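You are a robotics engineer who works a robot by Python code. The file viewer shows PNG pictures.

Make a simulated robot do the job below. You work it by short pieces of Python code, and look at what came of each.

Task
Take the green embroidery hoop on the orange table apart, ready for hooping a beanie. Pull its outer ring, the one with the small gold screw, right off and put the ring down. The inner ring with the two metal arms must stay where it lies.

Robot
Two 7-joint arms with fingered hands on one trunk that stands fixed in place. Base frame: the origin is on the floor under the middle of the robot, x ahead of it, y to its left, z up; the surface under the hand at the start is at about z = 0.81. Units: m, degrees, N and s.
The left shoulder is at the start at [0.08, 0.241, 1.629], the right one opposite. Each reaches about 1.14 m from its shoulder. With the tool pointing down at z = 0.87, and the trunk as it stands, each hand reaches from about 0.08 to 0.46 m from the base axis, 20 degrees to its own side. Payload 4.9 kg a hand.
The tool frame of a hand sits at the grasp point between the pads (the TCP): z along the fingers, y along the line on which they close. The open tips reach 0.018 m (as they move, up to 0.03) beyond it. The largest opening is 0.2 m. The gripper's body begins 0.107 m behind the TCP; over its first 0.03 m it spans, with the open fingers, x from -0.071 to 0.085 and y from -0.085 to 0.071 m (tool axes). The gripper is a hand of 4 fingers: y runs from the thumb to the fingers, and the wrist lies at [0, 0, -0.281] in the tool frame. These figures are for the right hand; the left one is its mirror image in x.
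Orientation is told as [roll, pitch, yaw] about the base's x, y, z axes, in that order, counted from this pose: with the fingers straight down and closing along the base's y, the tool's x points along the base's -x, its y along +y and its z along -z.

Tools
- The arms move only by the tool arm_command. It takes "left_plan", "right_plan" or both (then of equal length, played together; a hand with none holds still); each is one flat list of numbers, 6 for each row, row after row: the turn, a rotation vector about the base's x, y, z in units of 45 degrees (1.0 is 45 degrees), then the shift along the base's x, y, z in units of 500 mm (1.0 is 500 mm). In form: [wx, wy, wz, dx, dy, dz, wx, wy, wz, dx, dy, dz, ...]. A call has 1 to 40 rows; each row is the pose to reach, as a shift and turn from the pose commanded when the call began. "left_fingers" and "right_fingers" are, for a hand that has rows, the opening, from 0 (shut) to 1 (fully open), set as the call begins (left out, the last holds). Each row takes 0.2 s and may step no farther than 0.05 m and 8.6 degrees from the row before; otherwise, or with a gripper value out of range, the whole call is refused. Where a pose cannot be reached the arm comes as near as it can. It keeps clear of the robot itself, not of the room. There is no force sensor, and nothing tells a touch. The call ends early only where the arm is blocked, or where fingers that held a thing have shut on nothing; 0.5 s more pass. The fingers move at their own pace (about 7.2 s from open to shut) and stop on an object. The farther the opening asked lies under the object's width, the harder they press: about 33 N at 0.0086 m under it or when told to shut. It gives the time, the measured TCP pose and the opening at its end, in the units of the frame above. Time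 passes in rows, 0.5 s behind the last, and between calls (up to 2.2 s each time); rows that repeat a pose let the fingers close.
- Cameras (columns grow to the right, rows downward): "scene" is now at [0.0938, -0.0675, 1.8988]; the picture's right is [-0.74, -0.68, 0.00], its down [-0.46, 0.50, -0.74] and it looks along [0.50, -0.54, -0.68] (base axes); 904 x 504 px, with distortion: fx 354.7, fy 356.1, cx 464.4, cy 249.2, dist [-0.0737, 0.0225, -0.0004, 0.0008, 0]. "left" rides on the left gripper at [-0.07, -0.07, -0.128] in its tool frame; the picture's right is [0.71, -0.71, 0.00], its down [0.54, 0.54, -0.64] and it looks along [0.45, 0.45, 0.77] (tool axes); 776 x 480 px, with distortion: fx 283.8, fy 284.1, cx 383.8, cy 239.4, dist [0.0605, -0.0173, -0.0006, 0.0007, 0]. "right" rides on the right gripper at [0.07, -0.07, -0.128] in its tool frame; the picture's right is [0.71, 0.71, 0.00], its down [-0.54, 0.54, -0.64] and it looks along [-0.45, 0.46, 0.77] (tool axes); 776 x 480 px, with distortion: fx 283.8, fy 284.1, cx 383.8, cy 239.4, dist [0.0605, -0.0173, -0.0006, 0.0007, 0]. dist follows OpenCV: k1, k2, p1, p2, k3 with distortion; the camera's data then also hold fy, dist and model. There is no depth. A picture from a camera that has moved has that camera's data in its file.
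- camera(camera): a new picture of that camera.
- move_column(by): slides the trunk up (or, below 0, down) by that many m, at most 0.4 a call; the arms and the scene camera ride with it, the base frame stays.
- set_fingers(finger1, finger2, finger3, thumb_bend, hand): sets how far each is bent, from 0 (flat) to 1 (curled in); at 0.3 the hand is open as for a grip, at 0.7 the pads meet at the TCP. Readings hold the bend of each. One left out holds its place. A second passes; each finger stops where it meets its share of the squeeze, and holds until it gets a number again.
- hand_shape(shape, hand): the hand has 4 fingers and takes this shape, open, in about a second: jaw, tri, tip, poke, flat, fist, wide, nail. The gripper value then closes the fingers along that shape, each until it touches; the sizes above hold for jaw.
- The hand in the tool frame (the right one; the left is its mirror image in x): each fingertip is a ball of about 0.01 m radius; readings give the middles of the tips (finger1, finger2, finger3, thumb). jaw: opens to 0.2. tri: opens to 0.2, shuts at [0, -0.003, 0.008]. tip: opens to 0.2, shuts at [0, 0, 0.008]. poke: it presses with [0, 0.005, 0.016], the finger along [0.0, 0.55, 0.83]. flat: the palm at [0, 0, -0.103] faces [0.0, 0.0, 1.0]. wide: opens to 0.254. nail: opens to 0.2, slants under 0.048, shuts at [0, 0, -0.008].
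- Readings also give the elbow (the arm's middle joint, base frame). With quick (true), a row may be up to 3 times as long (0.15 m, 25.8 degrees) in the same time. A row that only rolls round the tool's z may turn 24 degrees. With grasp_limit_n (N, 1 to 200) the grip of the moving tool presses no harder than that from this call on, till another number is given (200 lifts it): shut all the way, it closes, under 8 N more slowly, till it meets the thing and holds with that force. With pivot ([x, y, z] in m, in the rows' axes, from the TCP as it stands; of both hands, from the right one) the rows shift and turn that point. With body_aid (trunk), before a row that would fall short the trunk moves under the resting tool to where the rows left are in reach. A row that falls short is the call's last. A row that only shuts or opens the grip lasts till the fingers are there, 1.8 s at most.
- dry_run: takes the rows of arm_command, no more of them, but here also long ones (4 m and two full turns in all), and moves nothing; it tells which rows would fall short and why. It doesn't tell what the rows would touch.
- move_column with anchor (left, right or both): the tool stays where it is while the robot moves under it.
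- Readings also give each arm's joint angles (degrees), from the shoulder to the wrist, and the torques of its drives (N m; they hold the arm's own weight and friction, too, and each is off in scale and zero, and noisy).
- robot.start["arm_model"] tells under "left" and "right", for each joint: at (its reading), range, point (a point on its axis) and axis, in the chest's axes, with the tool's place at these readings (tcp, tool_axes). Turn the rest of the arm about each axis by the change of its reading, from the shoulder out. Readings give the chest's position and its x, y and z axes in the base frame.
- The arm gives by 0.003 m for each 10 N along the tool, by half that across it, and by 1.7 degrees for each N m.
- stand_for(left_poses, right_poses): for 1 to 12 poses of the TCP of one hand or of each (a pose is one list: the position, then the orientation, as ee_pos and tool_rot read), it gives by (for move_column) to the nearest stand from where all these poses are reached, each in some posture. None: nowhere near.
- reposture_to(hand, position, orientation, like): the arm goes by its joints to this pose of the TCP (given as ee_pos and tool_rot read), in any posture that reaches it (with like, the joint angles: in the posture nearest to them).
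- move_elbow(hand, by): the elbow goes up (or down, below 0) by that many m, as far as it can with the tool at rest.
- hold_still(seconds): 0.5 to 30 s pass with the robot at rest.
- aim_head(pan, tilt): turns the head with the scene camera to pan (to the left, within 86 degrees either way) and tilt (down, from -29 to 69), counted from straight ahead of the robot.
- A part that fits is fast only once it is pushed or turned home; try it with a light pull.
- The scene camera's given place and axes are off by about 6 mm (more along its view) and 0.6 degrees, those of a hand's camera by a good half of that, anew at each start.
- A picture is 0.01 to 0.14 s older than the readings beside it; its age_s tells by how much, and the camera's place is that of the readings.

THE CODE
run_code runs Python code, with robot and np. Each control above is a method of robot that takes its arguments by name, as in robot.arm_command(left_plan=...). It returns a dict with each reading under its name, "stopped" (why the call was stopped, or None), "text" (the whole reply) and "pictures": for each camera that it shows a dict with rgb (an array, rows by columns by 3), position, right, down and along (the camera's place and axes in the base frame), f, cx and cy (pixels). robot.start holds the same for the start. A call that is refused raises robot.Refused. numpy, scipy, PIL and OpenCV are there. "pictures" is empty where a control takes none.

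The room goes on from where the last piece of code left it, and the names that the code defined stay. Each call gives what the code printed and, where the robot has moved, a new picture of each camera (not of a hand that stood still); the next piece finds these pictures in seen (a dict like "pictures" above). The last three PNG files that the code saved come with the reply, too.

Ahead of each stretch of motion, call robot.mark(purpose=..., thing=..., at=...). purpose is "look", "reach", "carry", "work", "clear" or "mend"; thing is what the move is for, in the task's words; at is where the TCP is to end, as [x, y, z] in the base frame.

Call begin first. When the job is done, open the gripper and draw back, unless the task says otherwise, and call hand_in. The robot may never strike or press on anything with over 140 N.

Request:
begin()

```text
The code runs in /workdir/runs/start0.
t: 0.0
left_ee_pos: [0.491, -0.0789, 1.0392]
left_tool_rot: [0.1, 0.1, 0.0]
left_opening: 0.1998
left_shape: jaw
left_bend: [0.3, 0.3, 0.3, 0.3]
left_fingertips: [[-0.11, -0.0005, 0.0081], [0.0001, 0.1093, 0.0089], [0.1094, 0.0005, 0.0084], [-0.0002, -0.1095, 0.008]]
left_joint angles: [-31.8, 10.6, -7.0, 102.8, 1.4, -113.2, 129.3]
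left_joint torques: [-0.27, 21.02, 0.09, 12.33, 0.15, 0.14, -0.01]
left_elbow: [0.1798, 0.1719, 1.1982]
right_ee_pos: [0.3965, -0.5064, 1.0269]
right_tool_rot: [0.1, 0.2, -0.1]
right_opening: 0.2
right_shape: jaw
right_bend: [0.3, 0.3, 0.3, 0.3]
right_fingertips: [[0.109, -0.0002, 0.0081], [0.0004, 0.109, 0.0078], [-0.1089, 0.0001, 0.008], [-0.0008, -0.1106, 0.0082]]
right_joint angles: [14.1, -3.8, 24.8, 117.2, 1.7, -113.7, -128.2]
right_joint torques: [0.73, 12.17, -0.35, 12.76, -0.05, -0.1, 0.13]
right_elbow: [0.0838, -0.2595, 1.1796]
trunk travel left (down, up): [-0.647, 0.193]
chest position: [0.0035, -0.0037, 1.6292]
chest axes: [[1.0, 0.0, -0.0025], [0.0, 1.0, 0.0015], [0.0025, -0.0015, 1.0]]
head pan, tilt: [-47.5, 42.5]
at 0 s; pictures: scene, right, left
```

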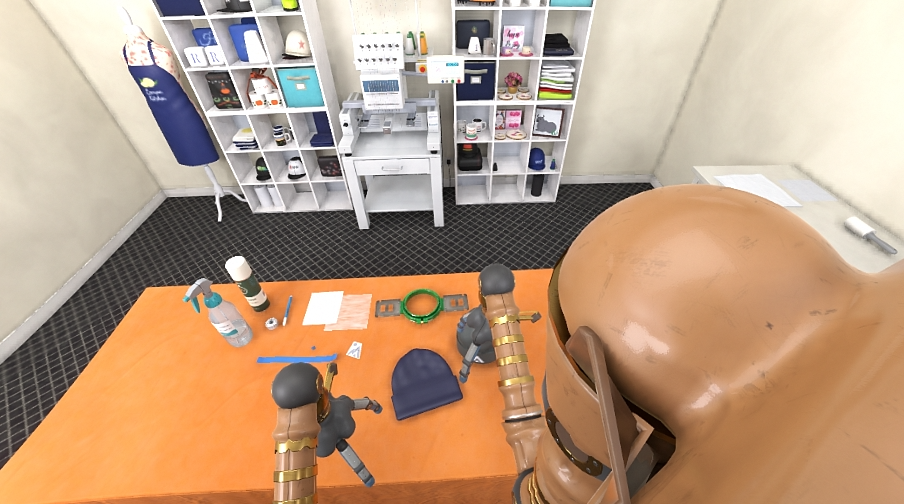

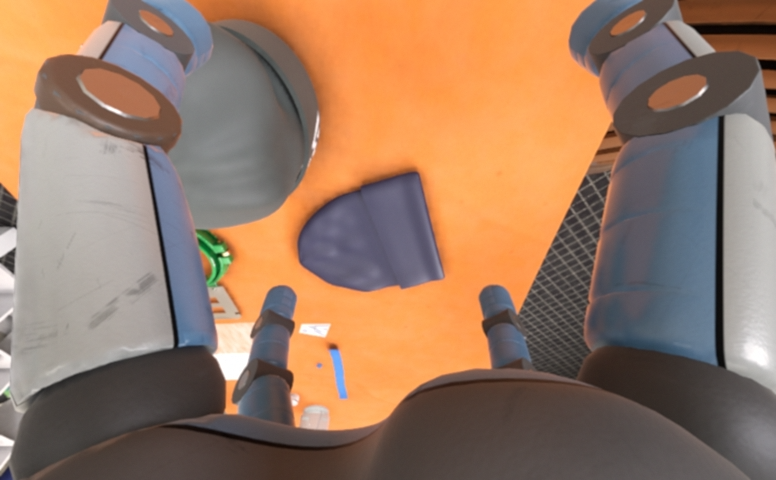

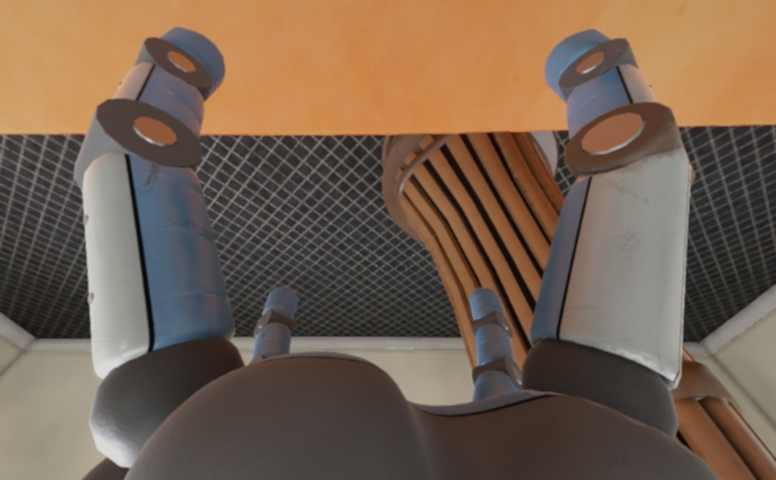

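```python
import cv2, numpy as np
from PIL import Image
S=robot.start
print(S.keys())
for k,p in S['pictures'].items():
    print(k,{a:(b if a!='rgb' else b.shape) for a,b in p.items()})
print(S['arm_model'])
def crop(p,x0,y0,x1,y1,s,name):
    im=Image.fromarray(p['rgb']).crop((x0,y0,x1,y1)); im=im.resize((im.width*s,im.height*s),Image.BICUBIC); im.save(name)
crop(S['pictures']['scene'],365,270,485,340,10,'a.png')
crop(S['pictures']['right'],170,200,290,340,6,'b.png')
```

```text
dict_keys(['stopped', 'text', 't', 'left_ee_pos', 'left_tool_rot', 'left_opening', 'left_shape', 'left_bend', 'left_fingertips', 'left_joint angles', 'left_joint torques', 'left_elbow', 'right_ee_pos', 'right_tool_rot', 'right_opening', 'right_shape', 'right_bend', 'right_fingertips', 'right_joint angles', 'right_joint torques', 'right_elbow', 'trunk travel left (down, up)', 'chest position', 'chest axes', 'head pan, tilt', 'pictures', 'arm_model'])
scene {'position': array([ 0.0938, -0.0675,  1.8988]), 'right': array([-0.7373, -0.6755,  0.0008]), 'down': array([-0.4583,  0.4993, -0.7353]), 'along': array([ 0.4963, -0.5425, -0.6778]), 'f': 354.7, 'cx': 464.4, 'cy': 249.2, 'fy': 356.1, 'dist': array([-0.0737,  0.0225, -0.0004,  0.0008,  0.    ]), 'model': 'radial', 'age_s': 0.038, 'rgb': (504, 904, 3)}
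right {'position': array([ 0.325 , -0.5775,  1.1535]), 'right': array([-0.7066,  0.7076,  0.0023]), 'down': array([0.5434, 0.5405, 0.6423]), 'along': array([ 0.4533,  0.4551, -0.7664]), 'f': 283.8, 'cx': 383.8, 'cy': 239.4, 'fy': 284.1, 'dist': array([ 0.0605, -0.0173, -0.0006,  0.0007,  0.    ]), 'model': 'radial', 'age_s': 0.04, 'rgb': (480, 776, 3)}
left {'position': array([ 0.5606, -0.1487,  1.1677]), 'right': array([-7.071e-01, -7.071e-01, -2.000e-04]), 'down': array([-0.5418,  0.5416,  0.6427]), 'along': array([-0.4544,  0.4546, -0.7661]), 'f': 283.8, 'cx': 383.8, 'cy': 239.4, 'fy': 284.1, 'dist': array([ 0.0605, -0.0173, -0.0006,  0.0007,  0.    ]), 'model': 'radial', 'age_s': 0.025, 'rgb': (480, 776, 3)}
{'left': {'at': [-31.82, 10.58, -7.03, 102.79, 1.37, -113.2, 129.27], 'range': [[-107.0, 107.0], [-66.0, 124.0], [-147.0, 147.0], [2.0, 147.0], [-164.0, 164.0], [-115.0, 115.0], [-172.0, 172.0]], 'point': [[0.0757, 0.2436, 0.1103], [0.076, 0.2434, 0.0], [0.0972, 0.2303, -0.1318], [0.1785, 0.1739, -0.4317], [0.2857, 0.0875, -0.4171], [0.485, -0.0756, -0.3054], [0.4852, -0.0757, -0.3754]], 'axis': [[-0.0025, 0.0015, 1.0], [-0.5273, -0.8497, 0.0], [-0.1585, 0.0983, 0.9825], [-0.6254, -0.7799, -0.0228], [-0.71, 0.581, -0.398], [-0.633, -0.7741, -0.0008], [-0.0039, 0.0021, 1.0]], 'slides': [False, False, False, False, False, False, False], 'tcp': [0.4861, -0.0762, -0.5861], 'tool_axes': [[-1.0, 0.0, -0.0039], [0.0, 1.0, -0.0021], [0.0039, -0.0021, -1.0]]}, 'right': {'at': [14.08, -3.78, 24.85, 117.23, 1.75, -113.7, -128.2], 'range': [[-107.0, 107.0], [-66.0, 124.0], [-147.0, 147.0], [2.0, 147.0], [-164.0, 164.0], [-115.0, 115.0], [-172.0, 172.0]], 'point': [[0.0757, -0.2383, 0.111], [0.076, -0.2384, 0.0007], [0.0677, -0.2365, -0.1332], [0.0806, -0.2579, -0.448], [0.188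, -0.3439, -0.4322], [0.3896, -0.5025, -0.3182], [0.3898, -0.5027, -0.3882]], 'axis': [[0.0025, -0.0015, -1.0], [-0.2432, -0.97, 0.0009], [-0.0615, 0.0145, -0.998], [-0.6275, -0.7781, 0.0273], [0.7183, -0.565, 0.406], [-0.6181, -0.7861, -0.0005], [0.0038, -0.0023, -1.0]], 'slides': [False, False, False, False, False, False, False], 'tcp': [0.3906, -0.5032, -0.5989], 'tool_axes': [[-1.0, -0.0004, -0.0038], [-0.0004, 1.0, -0.0023], [0.0038, -0.0023, -1.0]]}}
at 0 s; pictures: a.png, b.png
```

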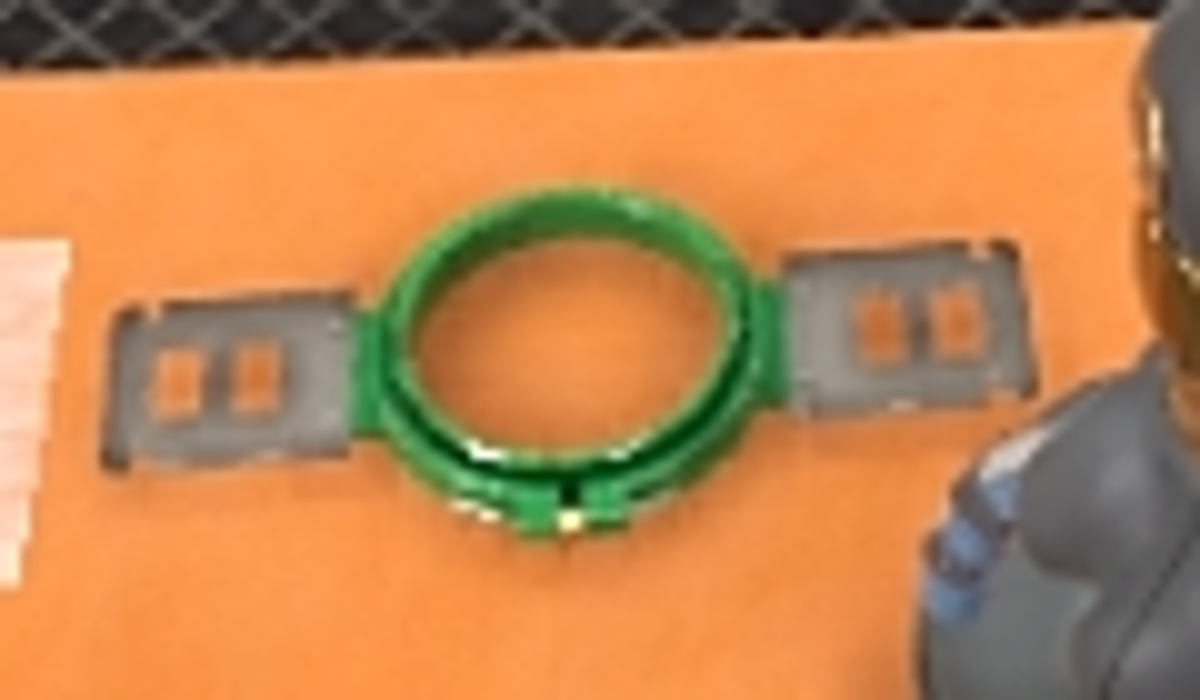

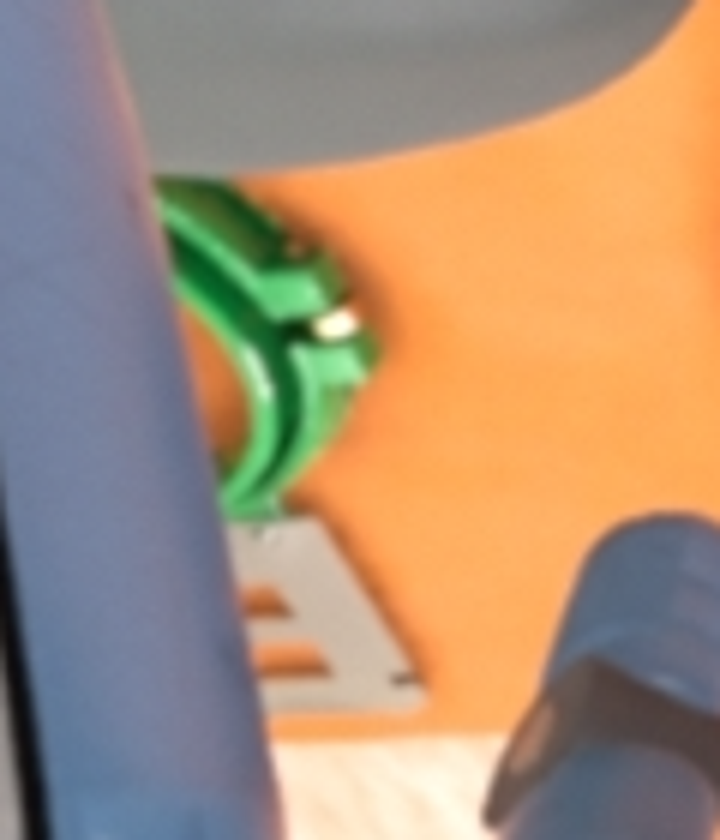

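```python
def K(p): return np.array([[p['f'],0,p['cx']],[0,p['fy'],p['cy']],[0,0,1.]])
def Rc(p): return np.array([p['right'],p['down'],p['along']]).T
def ray(p,u,v):
    x=cv2.undistortPointsIter(np.array([[[u,v]]],float),K(p),np.array(p['dist']),None,None,(3,100,1e-9))[0,0]
    d=Rc(p)@np.array([x[0],x[1],1.]); return d/np.linalg.norm(d)
def onz(p,u,v,z):
    d=ray(p,u,v); o=np.array(p['position']); return o+d*(z-o[2])/d[2]
def proj(p,P):
    P=np.atleast_2d(P).astype(float); Q=(P-p['position'])@Rc(p)
    return cv2.projectPoints(Q,np.zeros(3),np.zeros(3),K(p),np.array(p['dist']))[0][:,0]
def tri(obs):
    A=np.zeros((3,3));b=np.zeros(3)
    for p,u,v in obs:
        d=ray(p,u,v);M=np.eye(3)-np.outer(d,d);A+=M;b+=M@p['position']
    X=np.linalg.solve(A,b)
    return X,[np.linalg.norm(np.cross(X-p['position'],ray(p,u,v))) for p,u,v in obs]
np.set_printoptions(precision=4,suppress=True)
sc=S['pictures']['scene'];rc=S['pictures']['right']
a=lambda x,y:(365+x/10-.5,270+y/10-.5)
b=lambda x,y:(170+x/6-.5,200+y/6-.5)
print('screw',tri([(sc,*a(570,520)),(rc,*b(335,325))]))
print('armcorner',tri([(sc,*a(103,470)),(rc,*b(428,706))]))
print('armcorner',tri([(sc,*a(350,455)),(rc,*b(318,518))]))
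print('beanie corner',tri([(sc,397,419),(rc,443,278)]),tri([(sc,463,398),(rc,418,172)]))
print('tape',tri([(sc,337,357),(rc,334,348)]),tri([(sc,258,360),(rc,343,398)]))
for n,q in dict(L0=(103,470),L1=(112,312),R0=(1040,395),R1=(1015,240),ringL=(385,335),ringR=(750,310),far=(570,186),near=(570,475),screw=(570,520)).items():
    print(n,onz(sc,*a(*q),0.815),onz(sc,*a(*q),0.84))
```

```text
screw (array([ 0.7386, -0.5362,  0.808 ]), [np.float64(0.004489236797895776), np.float64(0.00448923679789567)])
armcorner (array([ 0.8878, -0.4324,  0.805 ]), [np.float64(0.0039845716328384), np.float64(0.003984571632838441)])
armcorner (array([ 0.8262, -0.502 ,  0.8018]), [np.float64(0.0043885517504185486), np.float64(0.004388551750418592)])
beanie corner (array([ 0.5207, -0.2422,  0.8182]), [np.float64(0.007132733787802792), np.float64(0.007132733787802845)]) (array([ 0.4199, -0.4258,  0.8187]), [np.float64(0.0070164635133805045), np.float64(0.0070164635133806)])
tape (array([ 0.8335, -0.2338,  0.8189]), [np.float64(0.005648444372198732), np.float64(0.005648444372199052)]) (array([ 1.0328, -0.0383,  0.8116]), [np.float64(0.00233146459973669), np.float64(0.0023314645997369425)])
L0 [ 0.8844 -0.4323  0.815 ] [ 0.8661 -0.4239  0.84  ]
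L1 [ 0.9431 -0.4812  0.815 ] [ 0.9235 -0.4717  0.84  ]
R0 [ 0.649 -0.698  0.815] [ 0.6362 -0.6834  0.84  ]
R1 [ 0.7078 -0.7484  0.815 ] [ 0.6937 -0.7327  0.84  ]
ringL [ 0.8556 -0.547   0.815 ] [ 0.838  -0.5359  0.84  ]
ringR [ 0.7601 -0.6521  0.815 ] [ 0.7448 -0.6386  0.84  ]
far [ 0.8591 -0.6476  0.815 ] [ 0.8414 -0.6342  0.84  ]
near [ 0.7536 -0.5508  0.815 ] [ 0.7383 -0.5396  0.84  ]
screw [ 0.7385 -0.5369  0.815 ] [ 0.7236 -0.5261  0.84  ]
at 0 s; pictures: none, as the robot has not moved
```

```python
def topview(p,z,x0,x1,y0,y1,res,name=None,grid=0.1):
    xs=np.arange(x1,x0,-res); ys=np.arange(y1,y0,-res)
    X,Y=np.meshgrid(xs,ys,indexing='ij')
    P=np.stack([X.ravel(),Y.ravel(),np.full(X.size,z)],1)
    Q=(P-p['position'])@Rc(p); x=Q[:,0]/Q[:,2]; y=Q[:,1]/Q[:,2]; r2=x*x+y*y
    k1,k2,p1,p2,k3=p['dist']; f=1+k1*r2+k2*r2*r2
    u=p['f']*(x*f+2*p1*x*y+p2*(r2+2*x*x))+p['cx']; v=p['fy']*(y*f+p1*(r2+2*y*y)+2*p2*x*y)+p['cy']
    bad=(Q[:,2]<=0)|(r2>3.2); u[bad]=-10
    im=cv2.remap(p['rgb'],u.reshape(X.shape).astype(np.float32),v.reshape(X.shape).astype(np.float32),cv2.INTER_CUBIC)
    if grid:
        for g in np.arange(np.ceil(x0/grid)*grid,x1,grid):
            r=int(round((x1-g)/res)); cv2.line(im,(0,r),(im.shape[1],r),(255,255,255),1); cv2.putText(im,'%.2f'%g,(2,r-2),0,0.4,(255,255,0),1)
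        for g in np.arange(np.ceil(y0/grid)*grid,y1,grid):
            c=int(round((y1-g)/res)); cv2.line(im,(c,0),(c,im.shape[0]),(255,255,255),1); cv2.putText(im,'%.2f'%g,(c+2,12),0,0.4,(255,255,0),1)
    if name: Image.fromarray(im).save(name)
    return im
topview(sc,0.81,-0.1,1.4,-1.1,0.6,0.0016,'a.png')
topview(rc,0.81,-0.1,1.4,-1.1,0.6,0.0016,'b.png')
def tr(f,**k):
    try:
        r=f(**k); print(r['text'] if isinstance(r,dict) else r); return r
    except robot.Refused as e: print('REF',e)
tr(robot.stand_for,right_poses=[[0.80,-0.595,0.83,0,0,0],[0.80,-0.595,0.95,0,0,0]])
for pit in (-30,-45,-55,-65,-75):
    print(pit); tr(robot.stand_for,left_poses=[[0.885,-0.465,0.83,0,pit,-41]])
```

```text
by: -0.4
-30
by: None
-45
by: None
-55
by: None
-65
by: -0.6
-75
by: -0.6
at 0 s; pictures: scene, a.png, b.png
```

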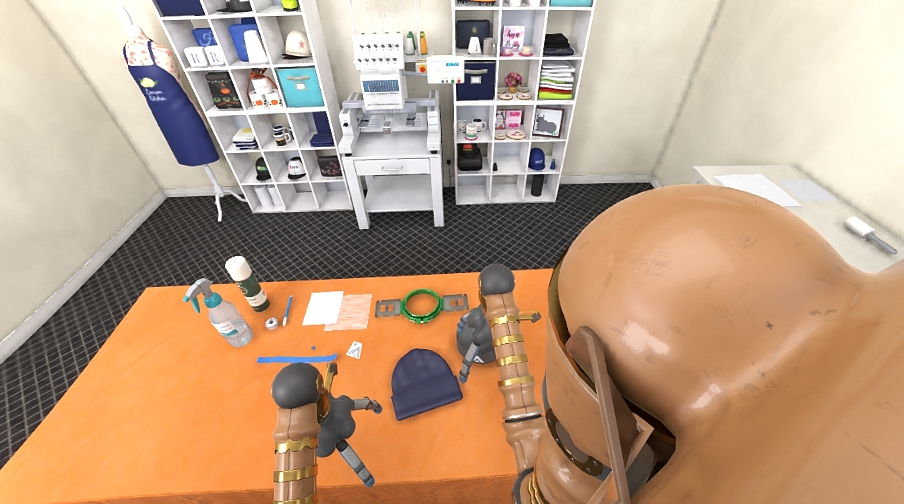

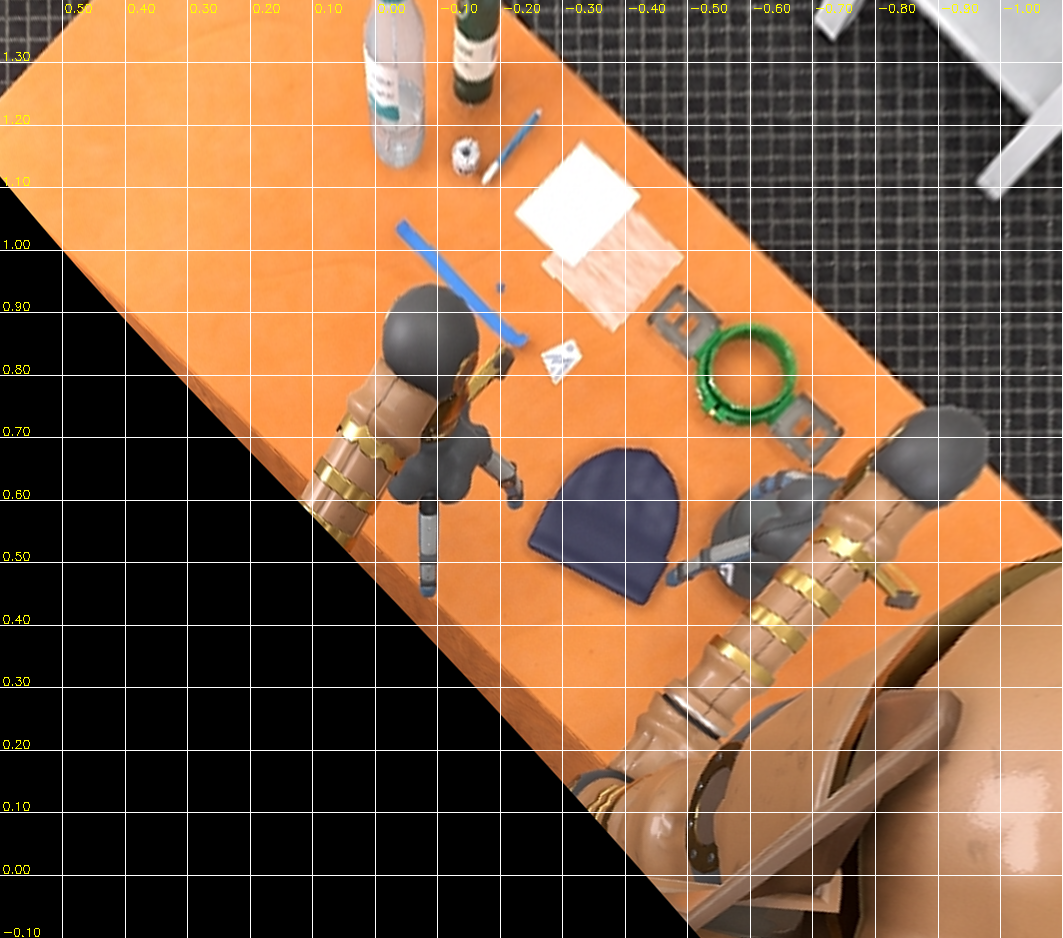

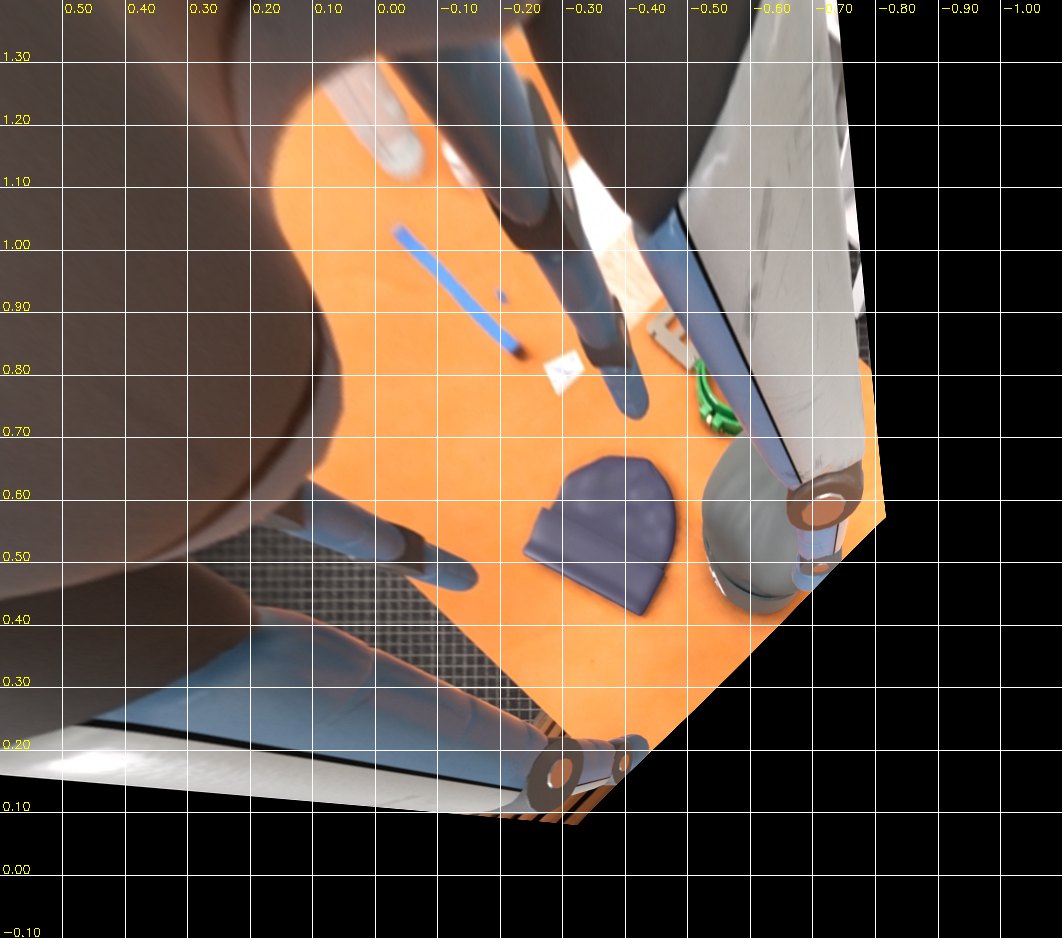

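```python
from scipy.spatial.transform import Rotation as Rot, Slerp
from scipy.optimize import least_squares
R0=np.diag([-1.,1,-1])
def Rtool(rpy): return Rot.from_euler('xyz',rpy,degrees=True).as_matrix()@R0
def rpy(R): return Rot.from_matrix(R@R0.T).as_euler('xyz',degrees=True)
AM=S['arm_model']
def fk(h,q,chest):
    m=AM[h]; T=np.eye(4); pts=[]
    for i in range(7):
        p=np.array(m['point'][i]); ax=np.array(m['axis'][i]); ax/=np.linalg.norm(ax)
        pts.append((T@np.r_[p,1])[:3])
        R=Rot.from_rotvec(ax*np.radians(q[i]-m['at'][i])).as_matrix(); A=np.eye(4);A[:3,:3]=R;A[:3,3]=p-R@p; T=T@A
    C=np.array(S['chest axes']).T
    return C@(T@np.r_[m['tcp'],1])[:3]+chest, C@T[:3,:3]@np.array(m['tool_axes']).T, np.array(pts)@C.T+chest
ch=np.array(S['chest position'])
print(fk('left',S['left_joint angles'],ch)[:2])
for e in (2,8,12,16,20,25,30,35,40,50):
    q=list(S['left_joint angles']);q[3]=e;p=fk('left',q,ch)[2];print(e,np.linalg.norm(p[5]-p[1]))
C=np.array([0.797,-0.592,0.81]); ax=np.array([0.664,0.748,0])
def leftR(az,el,roll):
    # tool z at azimuth az, el below horizontal; finger3 (tool +x) is 'roll' deg from straight down toward the right
    a_,e_,r_=np.radians([az,el,roll])
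    z=np.array([np.cos(a_)*np.cos(e_),np.sin(a_)*np.cos(e_),-np.sin(e_)]); rt=np.array([np.sin(a_),-np.cos(a_),0]); dn=np.cross(z,rt)
    if dn[2]>0: dn=-dn
    x=np.cos(r_)*dn+np.sin(r_)*rt; return np.array([x,np.cross(z,x),z]).T
tip3=np.array([0.1094,0.0005,0.0084])
P=C+0.10*ax+[0,0,0.012]
for by in (-0.45,-0.5,-0.55):
  sh=fk('left',S['left_joint angles'],ch+[0,0,by])[2][1]
  for az in (-20,-27,-35):
    out=[]
    for el in (18,22,26,30):
        R=leftR(az,el,58); t=P-R@tip3; w=t-0.281*R[:,2]; out.append(round(np.linalg.norm(w-sh),3))
    print(by,az,out)
for el in (18,22,26,30):
    R=leftR(-27,el,58); t=P-R@tip3; print(el,t,rpy(R)); tr(robot.stand_for,left_poses=[list(t)+list(rpy(R))])
```

```text
(array([ 0.4885, -0.0789,  1.042 ]), array([[-1.    , -0.0012,  0.0015],
       [-0.0012,  1.    , -0.0013],
       [-0.0015, -0.0013, -1.    ]]))
2 0.8613490850736442
8 0.8637192221246478
12 0.8639862953768858
16 0.8632023851516487
20 0.8613684510330192
25 0.8576029795607824
30 0.8522076497882713
35 0.8451927825370732
40 0.8365717986135935
50 0.8145805143265494
-0.45 -20 [np.float64(0.844), np.float64(0.85), np.float64(0.857), np.float64(0.865)]
-0.45 -27 [np.float64(0.844), np.float64(0.85), np.float64(0.857), np.float64(0.867)]
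-0.45 -35 [np.float64(0.85), np.float64(0.856), np.float64(0.864), np.float64(0.874)]
-0.5 -20 [np.float64(0.833), np.float64(0.84), np.float64(0.848), np.float64(0.857)]
-0.5 -27 [np.float64(0.833), np.float64(0.84), np.float64(0.848), np.float64(0.859)]
-0.5 -35 [np.float64(0.839), np.float64(0.846), np.float64(0.855), np.float64(0.866)]
-0.55 -20 [np.float64(0.825), np.float64(0.832), np.float64(0.842), np.float64(0.852)]
-0.55 -27 [np.float64(0.824), np.float64(0.833), np.float64(0.842), np.float64(0.853)]
-0.55 -35 [np.float64(0.83), np.float64(0.839), np.float64(0.849), np.float64(0.861)]
18 [ 0.9144 -0.4393  0.8801] [-69.0363 -30.2639  52.071 ]
by: -0.6
22 [ 0.918  -0.4412  0.8793] [-64.526  -29.4282  49.8254]
by: None
26 [ 0.9215 -0.443   0.8782] [-60.0958 -28.4433  47.681 ]
by: None
30 [ 0.9249 -0.4447  0.8768] [-55.753  -27.3177  45.6494]
by: None
at 0 s; pictures: scene
```

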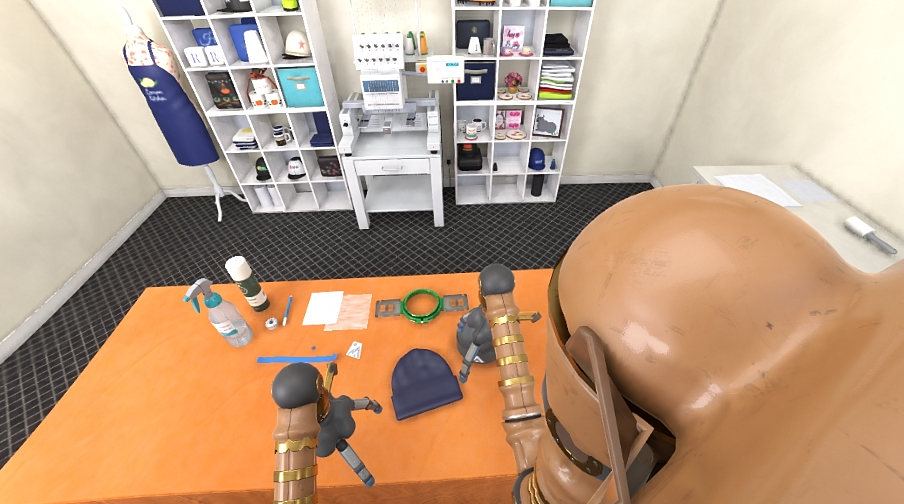

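```python
cur={h:(np.array(S[h+'_ee_pos']),Rtool(S[h+'_tool_rot'])) for h in ('left','right')}
def rows(h,poses):
    p0,Rr=cur[h]; out=[]
    for p,R in poses:
        out+=list(np.degrees(Rot.from_matrix(R@Rr.T).as_rotvec())/45)+list((np.array(p)-p0)/0.5)
    return [float(x) for x in out]
def line(A,B,n,ease=False):
    sl=Slerp([0,1],Rot.from_matrix([A[1],B[1]])); o=[]
    for i in range(1,n+1):
        s=i/n
        if ease: s=0.5*s+0.5*(3*s*s-2*s**3)
        o.append((np.array(A[0])*(1-s)+np.array(B[0])*s,sl(min(s,1)).as_matrix()))
    return o
for by in (-0.45,-0.5,-0.55):
  for el in (20,24,28):
    R=leftR(-25,el,58); t=P-R@tip3-[0,0,by]
    mid=(t-0.12*np.array([0.72,-0.69,0]),R)
    print('==',by,el); r=tr(robot.dry_run,left_plan=rows('left',line(cur['left'],mid,20)+line(mid,(t,R),6)))
print('== right')
tr(robot.dry_run,right_plan=rows('right',line(cur['right'],([0.78,-0.585,1.07],Rtool([0,0,3])),10)))
for by in (-0.5,):
    A=([0.797,-0.592,0.93-by],Rtool([0,0,3]));B=([0.797,-0.592,0.835-by],Rtool([0,0,3]))
    tr(robot.dry_run,right_plan=rows('right',line(cur['right'],A,20)+line(A,B,5)))
```

```text
== -0.45 20
every row is in reach
left fingertips at the last pose, as now bent (base frame): [[0.977, -0.365, 1.384], [0.915, -0.375, 1.241], [0.862, -0.517, 1.274], [0.923, -0.507, 1.417]]
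== -0.45 24
every row is in reach
left fingertips at the last pose, as now bent (base frame): [[0.984, -0.368, 1.381], [0.913, -0.374, 1.242], [0.862, -0.517, 1.274], [0.932, -0.511, 1.413]]
== -0.45 28
every row is in reach
left fingertips at the last pose, as now bent (base frame): [[0.99, -0.371, 1.377], [0.911, -0.373, 1.243], [0.862, -0.517, 1.274], [0.941, -0.515, 1.408]]
== -0.5 20
every row is in reach
left fingertips at the last pose, as now bent (base frame): [[0.977, -0.365, 1.434], [0.915, -0.375, 1.291], [0.862, -0.517, 1.324], [0.923, -0.507, 1.467]]
== -0.5 24
every row is in reach
left fingertips at the last pose, as now bent (base frame): [[0.984, -0.368, 1.431], [0.913, -0.374, 1.292], [0.862, -0.517, 1.324], [0.932, -0.511, 1.463]]
== -0.5 28
every row is in reach
left fingertips at the last pose, as now bent (base frame): [[0.99, -0.371, 1.427], [0.911, -0.373, 1.293], [0.862, -0.517, 1.324], [0.941, -0.515, 1.458]]
== -0.55 20
every row is in reach
left fingertips at the last pose, as now bent (base frame): [[0.977, -0.365, 1.484], [0.915, -0.375, 1.341], [0.862, -0.517, 1.374], [0.923, -0.507, 1.517]]
== -0.55 24
every row is in reach
left fingertips at the last pose, as now bent (base frame): [[0.984, -0.368, 1.481], [0.913, -0.374, 1.342], [0.862, -0.517, 1.374], [0.932, -0.511, 1.513]]
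== -0.55 28
every row is in reach
left fingertips at the last pose, as now bent (base frame): [[0.99, -0.371, 1.477], [0.911, -0.373, 1.343], [0.862, -0.517, 1.374], [0.941, -0.515, 1.508]]
== right
every row is in reach
right fingertips at the last pose, as now bent (base frame): [[0.669, -0.59, 1.063], [0.772, -0.475, 1.063], [0.887, -0.578, 1.063], [0.784, -0.694, 1.063]]
right hand would fall short: row 13, 14, 15, 16, 17, 18, 19, 20, 21, 22, 23, 24, 25 (row 13: joint 1, 2 at its end (1 is at the shoulder); short by 0.026 m and 0.0 degrees; another posture of the arm reaches the last pose; with body_aid the robot looks for a place from which the rows are in reach)
right fingertips at the last pose, as now bent (base frame): [[0.686, -0.597, 1.328], [0.789, -0.482, 1.328], [0.904, -0.585, 1.328], [0.801, -0.701, 1.328]]
at 0 s; pictures: scene
```

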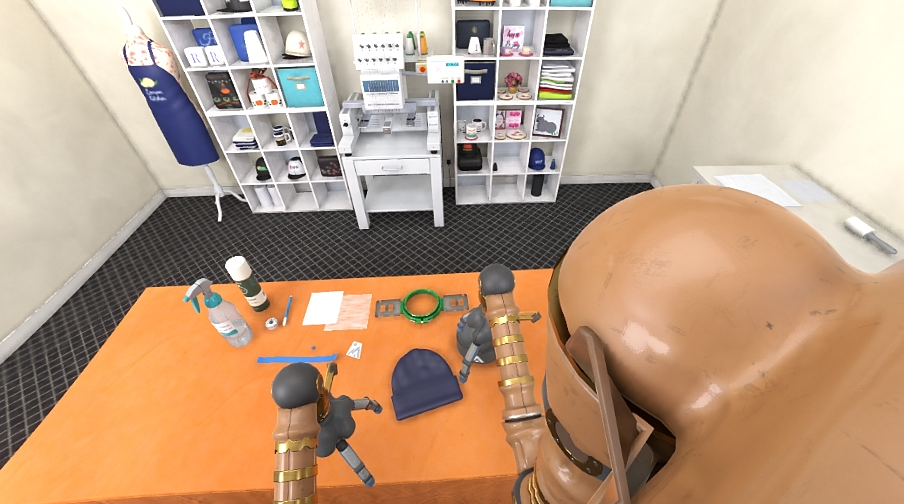

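```python
RR=Rtool([0,0,3])
A=(np.array([0.785,-0.588,1.07]),RR)
for zz in (1.33,1.37,1.42):
    B=([0.785,-0.588,zz],RR); G=([0.797,-0.592,1.285],RR); U=([0.797,-0.592,1.35],RR); V=([0.55,-0.83,1.35],Rtool([0,0,-15])); W=([0.55,-0.83,1.28],V[1])
    print(zz); tr(robot.dry_run,right_plan=rows('right',line(cur['right'],A,10)+line(A,B,8)+line(B,G,4)+line(G,U,3)+line(U,V,8)+line(V,W,3)))
RL=leftR(-25,23,58); tL=P-RL@tip3
LA=(tL-0.14*np.array([0.72,-0.69,0])+[0,0,0.21],RL); print(LA[0],rpy(RL),np.degrees(Rot.from_matrix(RL@cur['left'][1].T).magnitude()))
LB=(LA[0]+[0,0,0.3],RL)
tr(robot.dry_run,left_plan=rows('left',line(cur['left'],LA,12)+line(LA,LB,8)+line(LB,(tL+[0,0,0.45],RL),5)))
tr(robot.dry_run,left_plan=rows('left',line(cur['left'],LA,13,True)),right_plan=rows('right',line(cur['right'],A,13,True)))
```

```text
1.33
every row is in reach
right fingertips at the last pose, as now bent (base frame): [[0.443, -0.801, 1.273], [0.576, -0.724, 1.273], [0.654, -0.857, 1.273], [0.52, -0.935, 1.273]]
1.37
every row is in reach
right fingertips at the last pose, as now bent (base frame): [[0.443, -0.801, 1.273], [0.576, -0.724, 1.273], [0.654, -0.857, 1.273], [0.52, -0.935, 1.273]]
1.42
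every row is in reach
right fingertips at the last pose, as now bent (base frame): [[0.443, -0.801, 1.273], [0.576, -0.724, 1.273], [0.654, -0.857, 1.273], [0.52, -0.935, 1.273]]
[ 0.8154 -0.3431  1.089 ] [-63.4106 -29.1956  51.2793] 73.95619648908324
every row is in reach
left fingertips at the last pose, as now bent (base frame): [[0.982, -0.367, 1.382], [0.914, -0.374, 1.242], [0.862, -0.517, 1.274], [0.93, -0.51, 1.414]]
every row is in reach
left fingertips at the last pose, as now bent (base frame): [[0.881, -0.271, 1.142], [0.813, -0.277, 1.002], [0.761, -0.421, 1.034], [0.829, -0.414, 1.174]]
right fingertips at the last pose, as now bent (base frame): [[0.674, -0.593, 1.063], [0.777, -0.478, 1.063], [0.892, -0.581, 1.063], [0.789, -0.697, 1.063]]
at 0 s; pictures: scene
```

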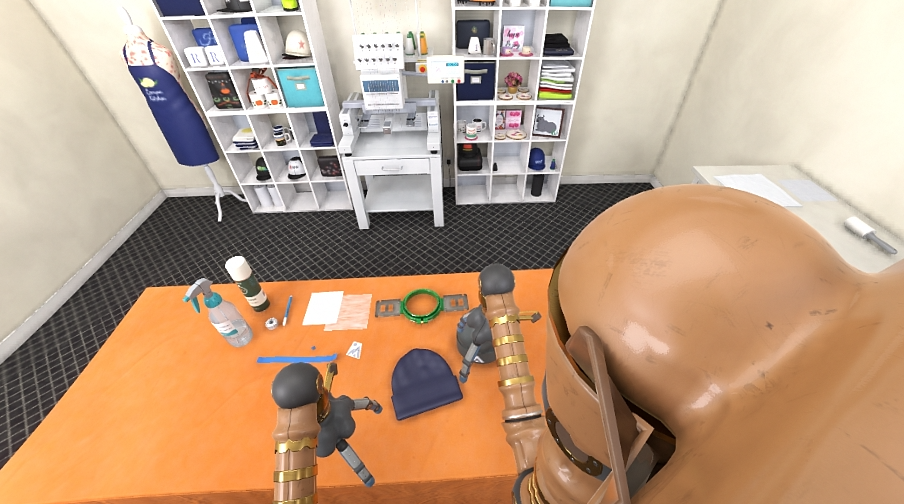

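```python
def go(left=None,right=None,**k):
    if left: k['left_plan']=rows('left',left)
    if right: k['right_plan']=rows('right',right)
    r=robot.arm_command(**k)
    if left: cur['left']=(np.array(left[-1][0]),left[-1][1])
    if right: cur['right']=(np.array(right[-1][0]),right[-1][1])
    print(r['text']); return r
robot.mark(purpose='reach',thing='outer ring of the green embroidery hoop',at=[float(x) for x in A[0]])
r=go(left=line(cur['left'],LA,13,True),right=line(cur['right'],A,13,True))
```

```text
t: 4.3
left_ee_pos: [0.8141, -0.3424, 1.0918]
left_tool_rot: [-63.7, -29.1, 51.5]
left_opening: 0.1998
left_shape: jaw
left_bend: [0.3, 0.3, 0.3, 0.3]
left_fingertips: [[-0.11, -0.0005, 0.0081], [0.0001, 0.1093, 0.0089], [0.1094, 0.0005, 0.0084], [-0.0002, -0.1095, 0.008]]
left_joint angles: [-62.0, 35.8, 37.9, 53.8, -42.9, -17.8, 171.7]
left_joint torques: [-0.74, 32.45, -4.1, 14.03, -0.26, 1.95, -0.02]
left_elbow: [0.2415, 0.0001, 1.2859]
right_ee_pos: [0.7834, -0.5864, 1.0715]
right_tool_rot: [-0.1, 0.1, 2.8]
right_opening: 0.2
right_shape: jaw
right_bend: [0.3, 0.3, 0.3, 0.3]
right_fingertips: [[0.109, -0.0002, 0.0081], [0.0004, 0.109, 0.0078], [-0.1089, 0.0001, 0.008], [-0.0008, -0.1106, 0.0082]]
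right_joint angles: [18.7, 49.2, 18.6, 46.8, -14.1, -94.1, -125.0]
right_joint torques: [1.12, 39.42, -3.23, 12.61, -0.03, -0.05, 0.12]
right_elbow: [0.4217, -0.3683, 1.3671]
left joints allow a turn about the tool's z of: [360.0, -190.0]
right joints allow a turn about the tool's z of: [310.0, -50.0]
trunk travel left (down, up): [-0.647, 0.193]
chest position: [0.0081, -0.005, 1.6278]
chest axes: [[1.0, 0.0, -0.0046], [0.0, 1.0, 0.0026], [0.0046, -0.0026, 1.0]]
head pan, tilt: [-47.5, 42.5]
at 4 s; pictures: scene, right, left
```

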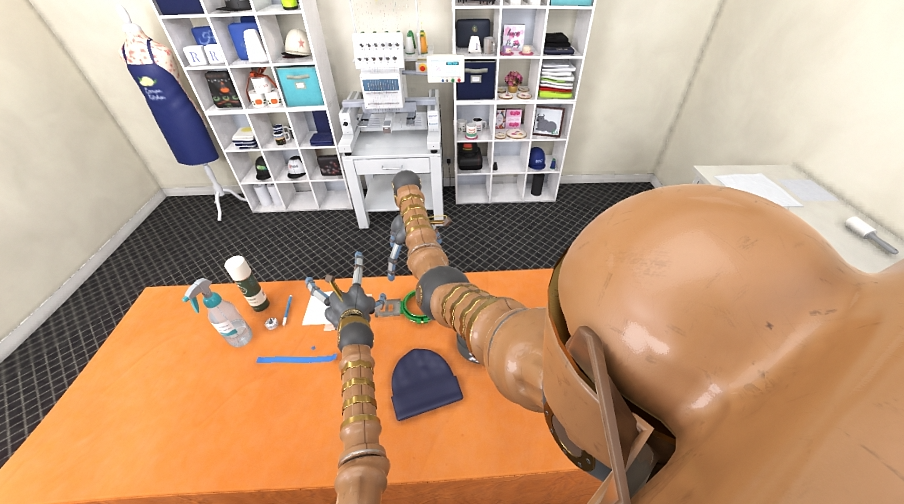

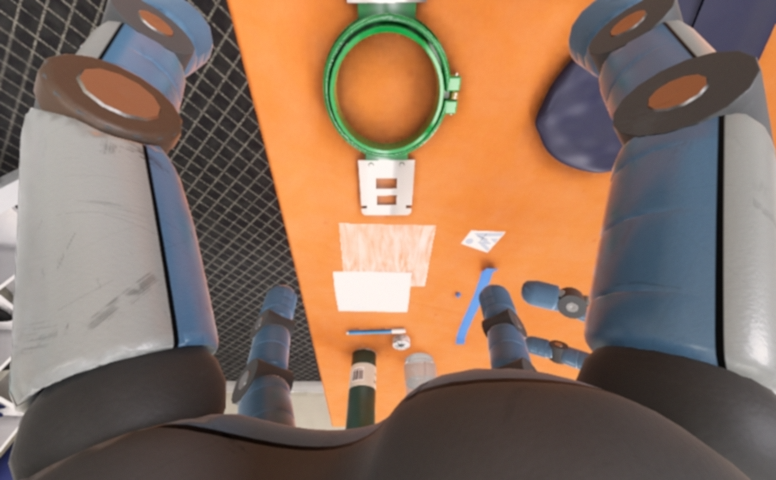

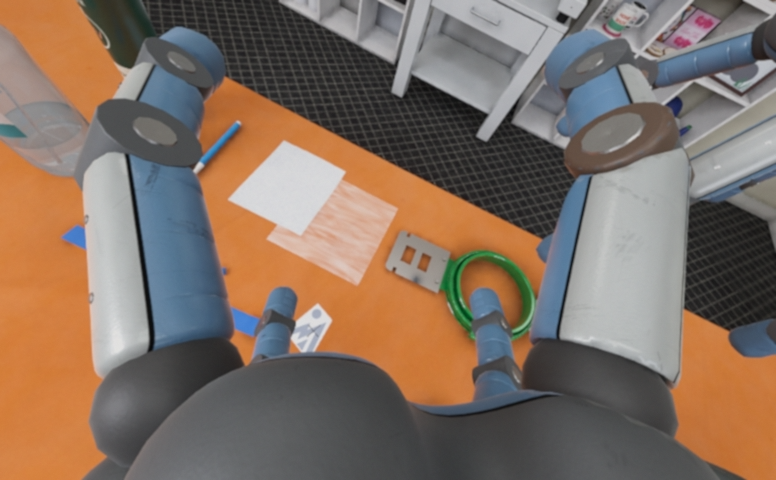

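```python
V1=dict(seen)
crop(V1['right'],305,0,475,225,5,'a.png')
crop(V1['left'],375,220,545,350,7,'b.png')
crop(V1['scene'],365,240,565,380,5,'c.png')
for k,p in V1.items(): print(k,p['position'],p['along'])
```

```text
scene [ 0.0979 -0.0696  1.8979] [ 0.4949 -0.5417 -0.6794]
right [ 0.7162 -0.6591  1.1994] [ 0.4328  0.4756 -0.7659]
left [ 0.7516 -0.2872  1.2278] [ 0.359  -0.3282 -0.8737]
at 4 s; pictures: a.png, b.png, c.png
```

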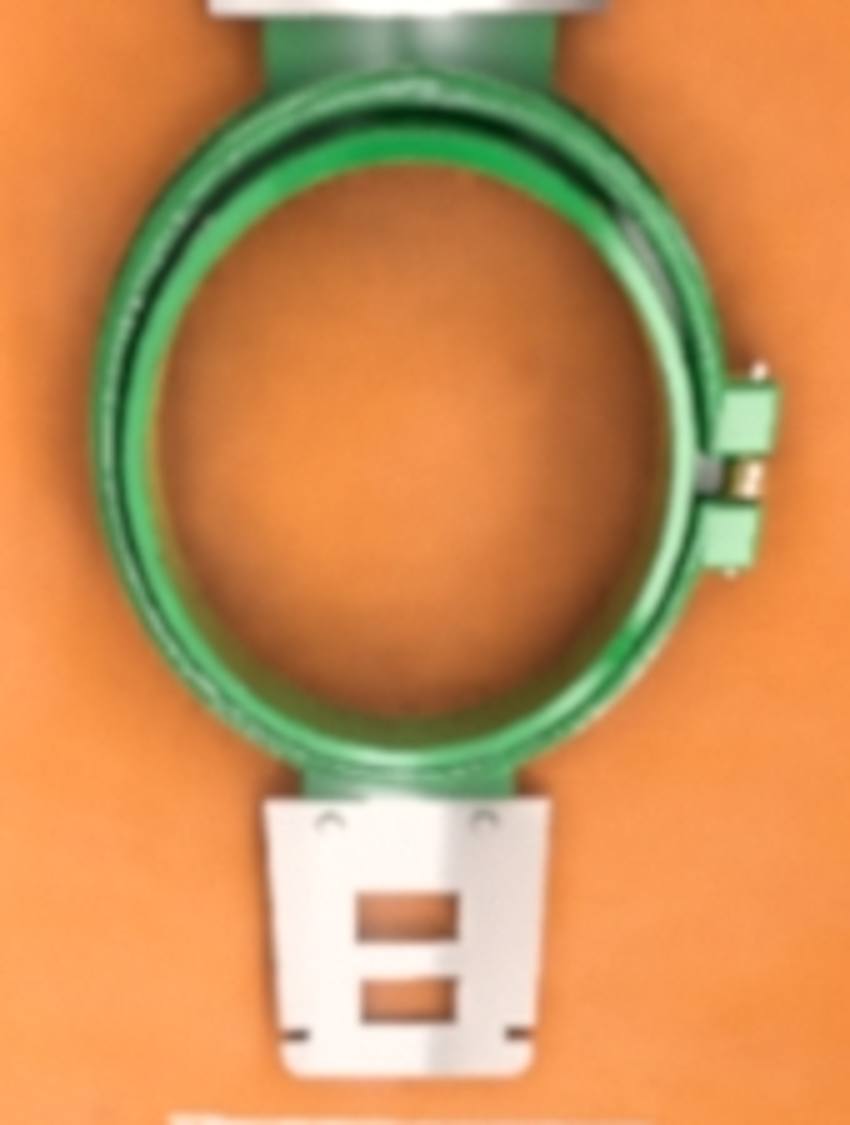

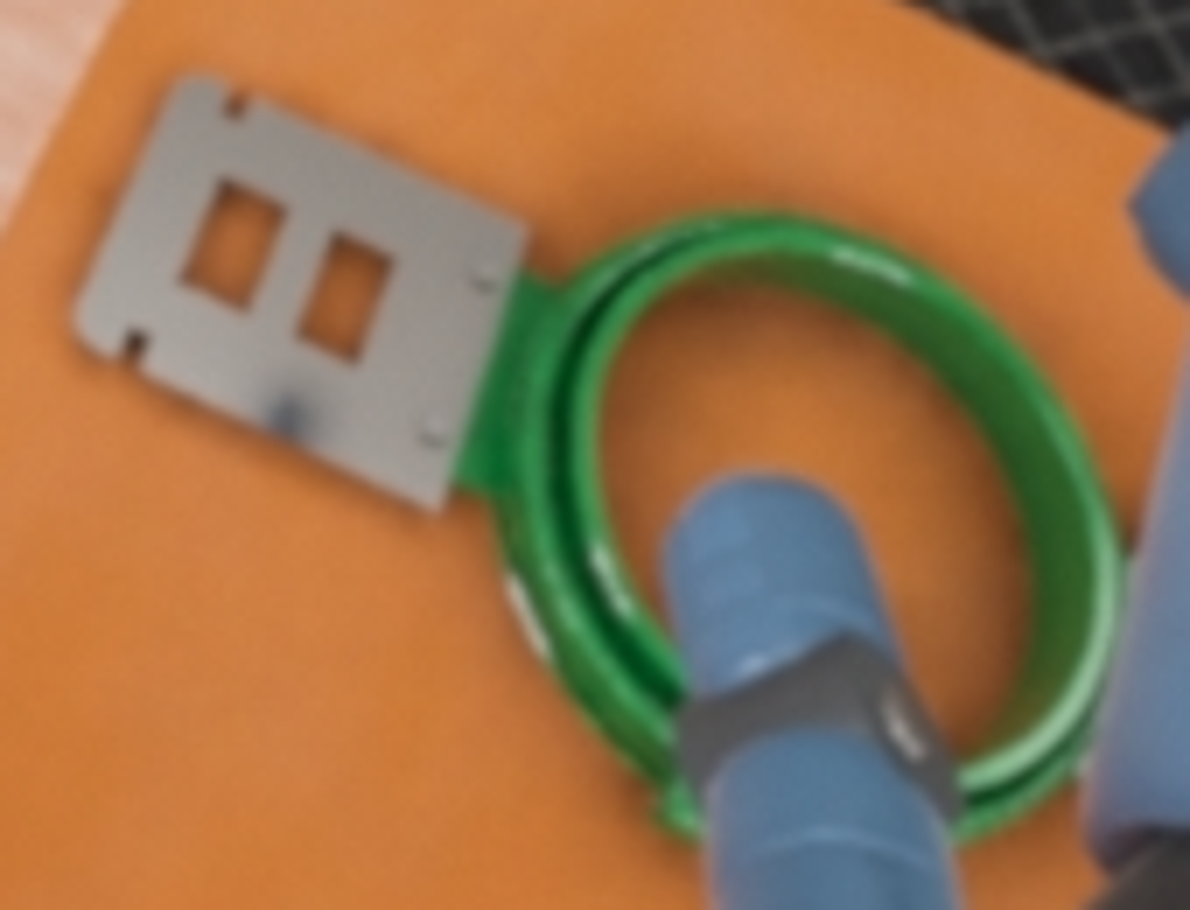

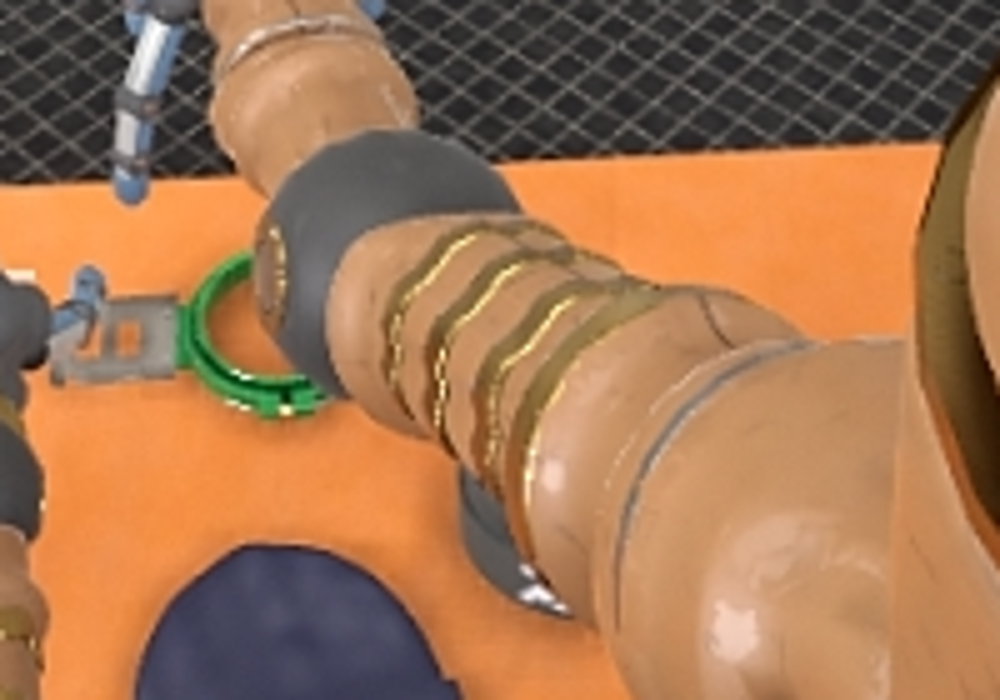

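```python
r1=V1['right'];l1=V1['left']
ra=lambda x,y:(305+x/5-.5,y/5-.5); lb=lambda x,y:(375+x/7-.5,220+y/7-.5)
F={'c_far':((264,800),(531,225)),'c_near':((551,799),(438,515)),
'w1a':((356,891),(397,259)),'w1b':((460,891),(356,366)),'w1c':((357,943),(335,229)),'w1d':((458,942),(294,336)),
'w2a':((360,978),(289,207)),'w2b':((456,977),(245,313)),'w2c':((361,1024),(224,176)),'w2d':((455,1023),(178,282)),
'riv1':((330,824),(486,275)),'riv2':((484,822),(433,431))}
X={}
for k,(u,v) in F.items():
    X[k],e=tri([(r1,*ra(*u)),(l1,*lb(*v))]); print(k,X[k],round(e[0]*2,4))
crop(r1,320,210,520,355,5,'a.png'); crop(l1,185,110,410,360,4,'b.png')
```

```text
c_far [ 0.8695 -0.5531  0.8055] 0.0081
c_near [ 0.8077 -0.4974  0.8065] 0.0097
w1a [ 0.8694 -0.5142  0.8066] 0.0086
w1b [ 0.8464 -0.4928  0.8065] 0.0095
w1c [ 0.8807 -0.5013  0.8077] 0.008
w1d [ 0.8575 -0.4804  0.8077] 0.0087
w2a [ 0.8886 -0.4918  0.8084] 0.0085
w2b [ 0.8662 -0.4711  0.8073] 0.0086
w2c [ 0.9004 -0.4789  0.8084] 0.0087
w2d [ 0.8778 -0.458   0.8073] 0.0086
riv1 [ 0.86   -0.5351  0.8063] 0.008
riv2 [ 0.8266 -0.5049  0.8061] 0.0094
at 4 s; pictures: a.png, b.png
```

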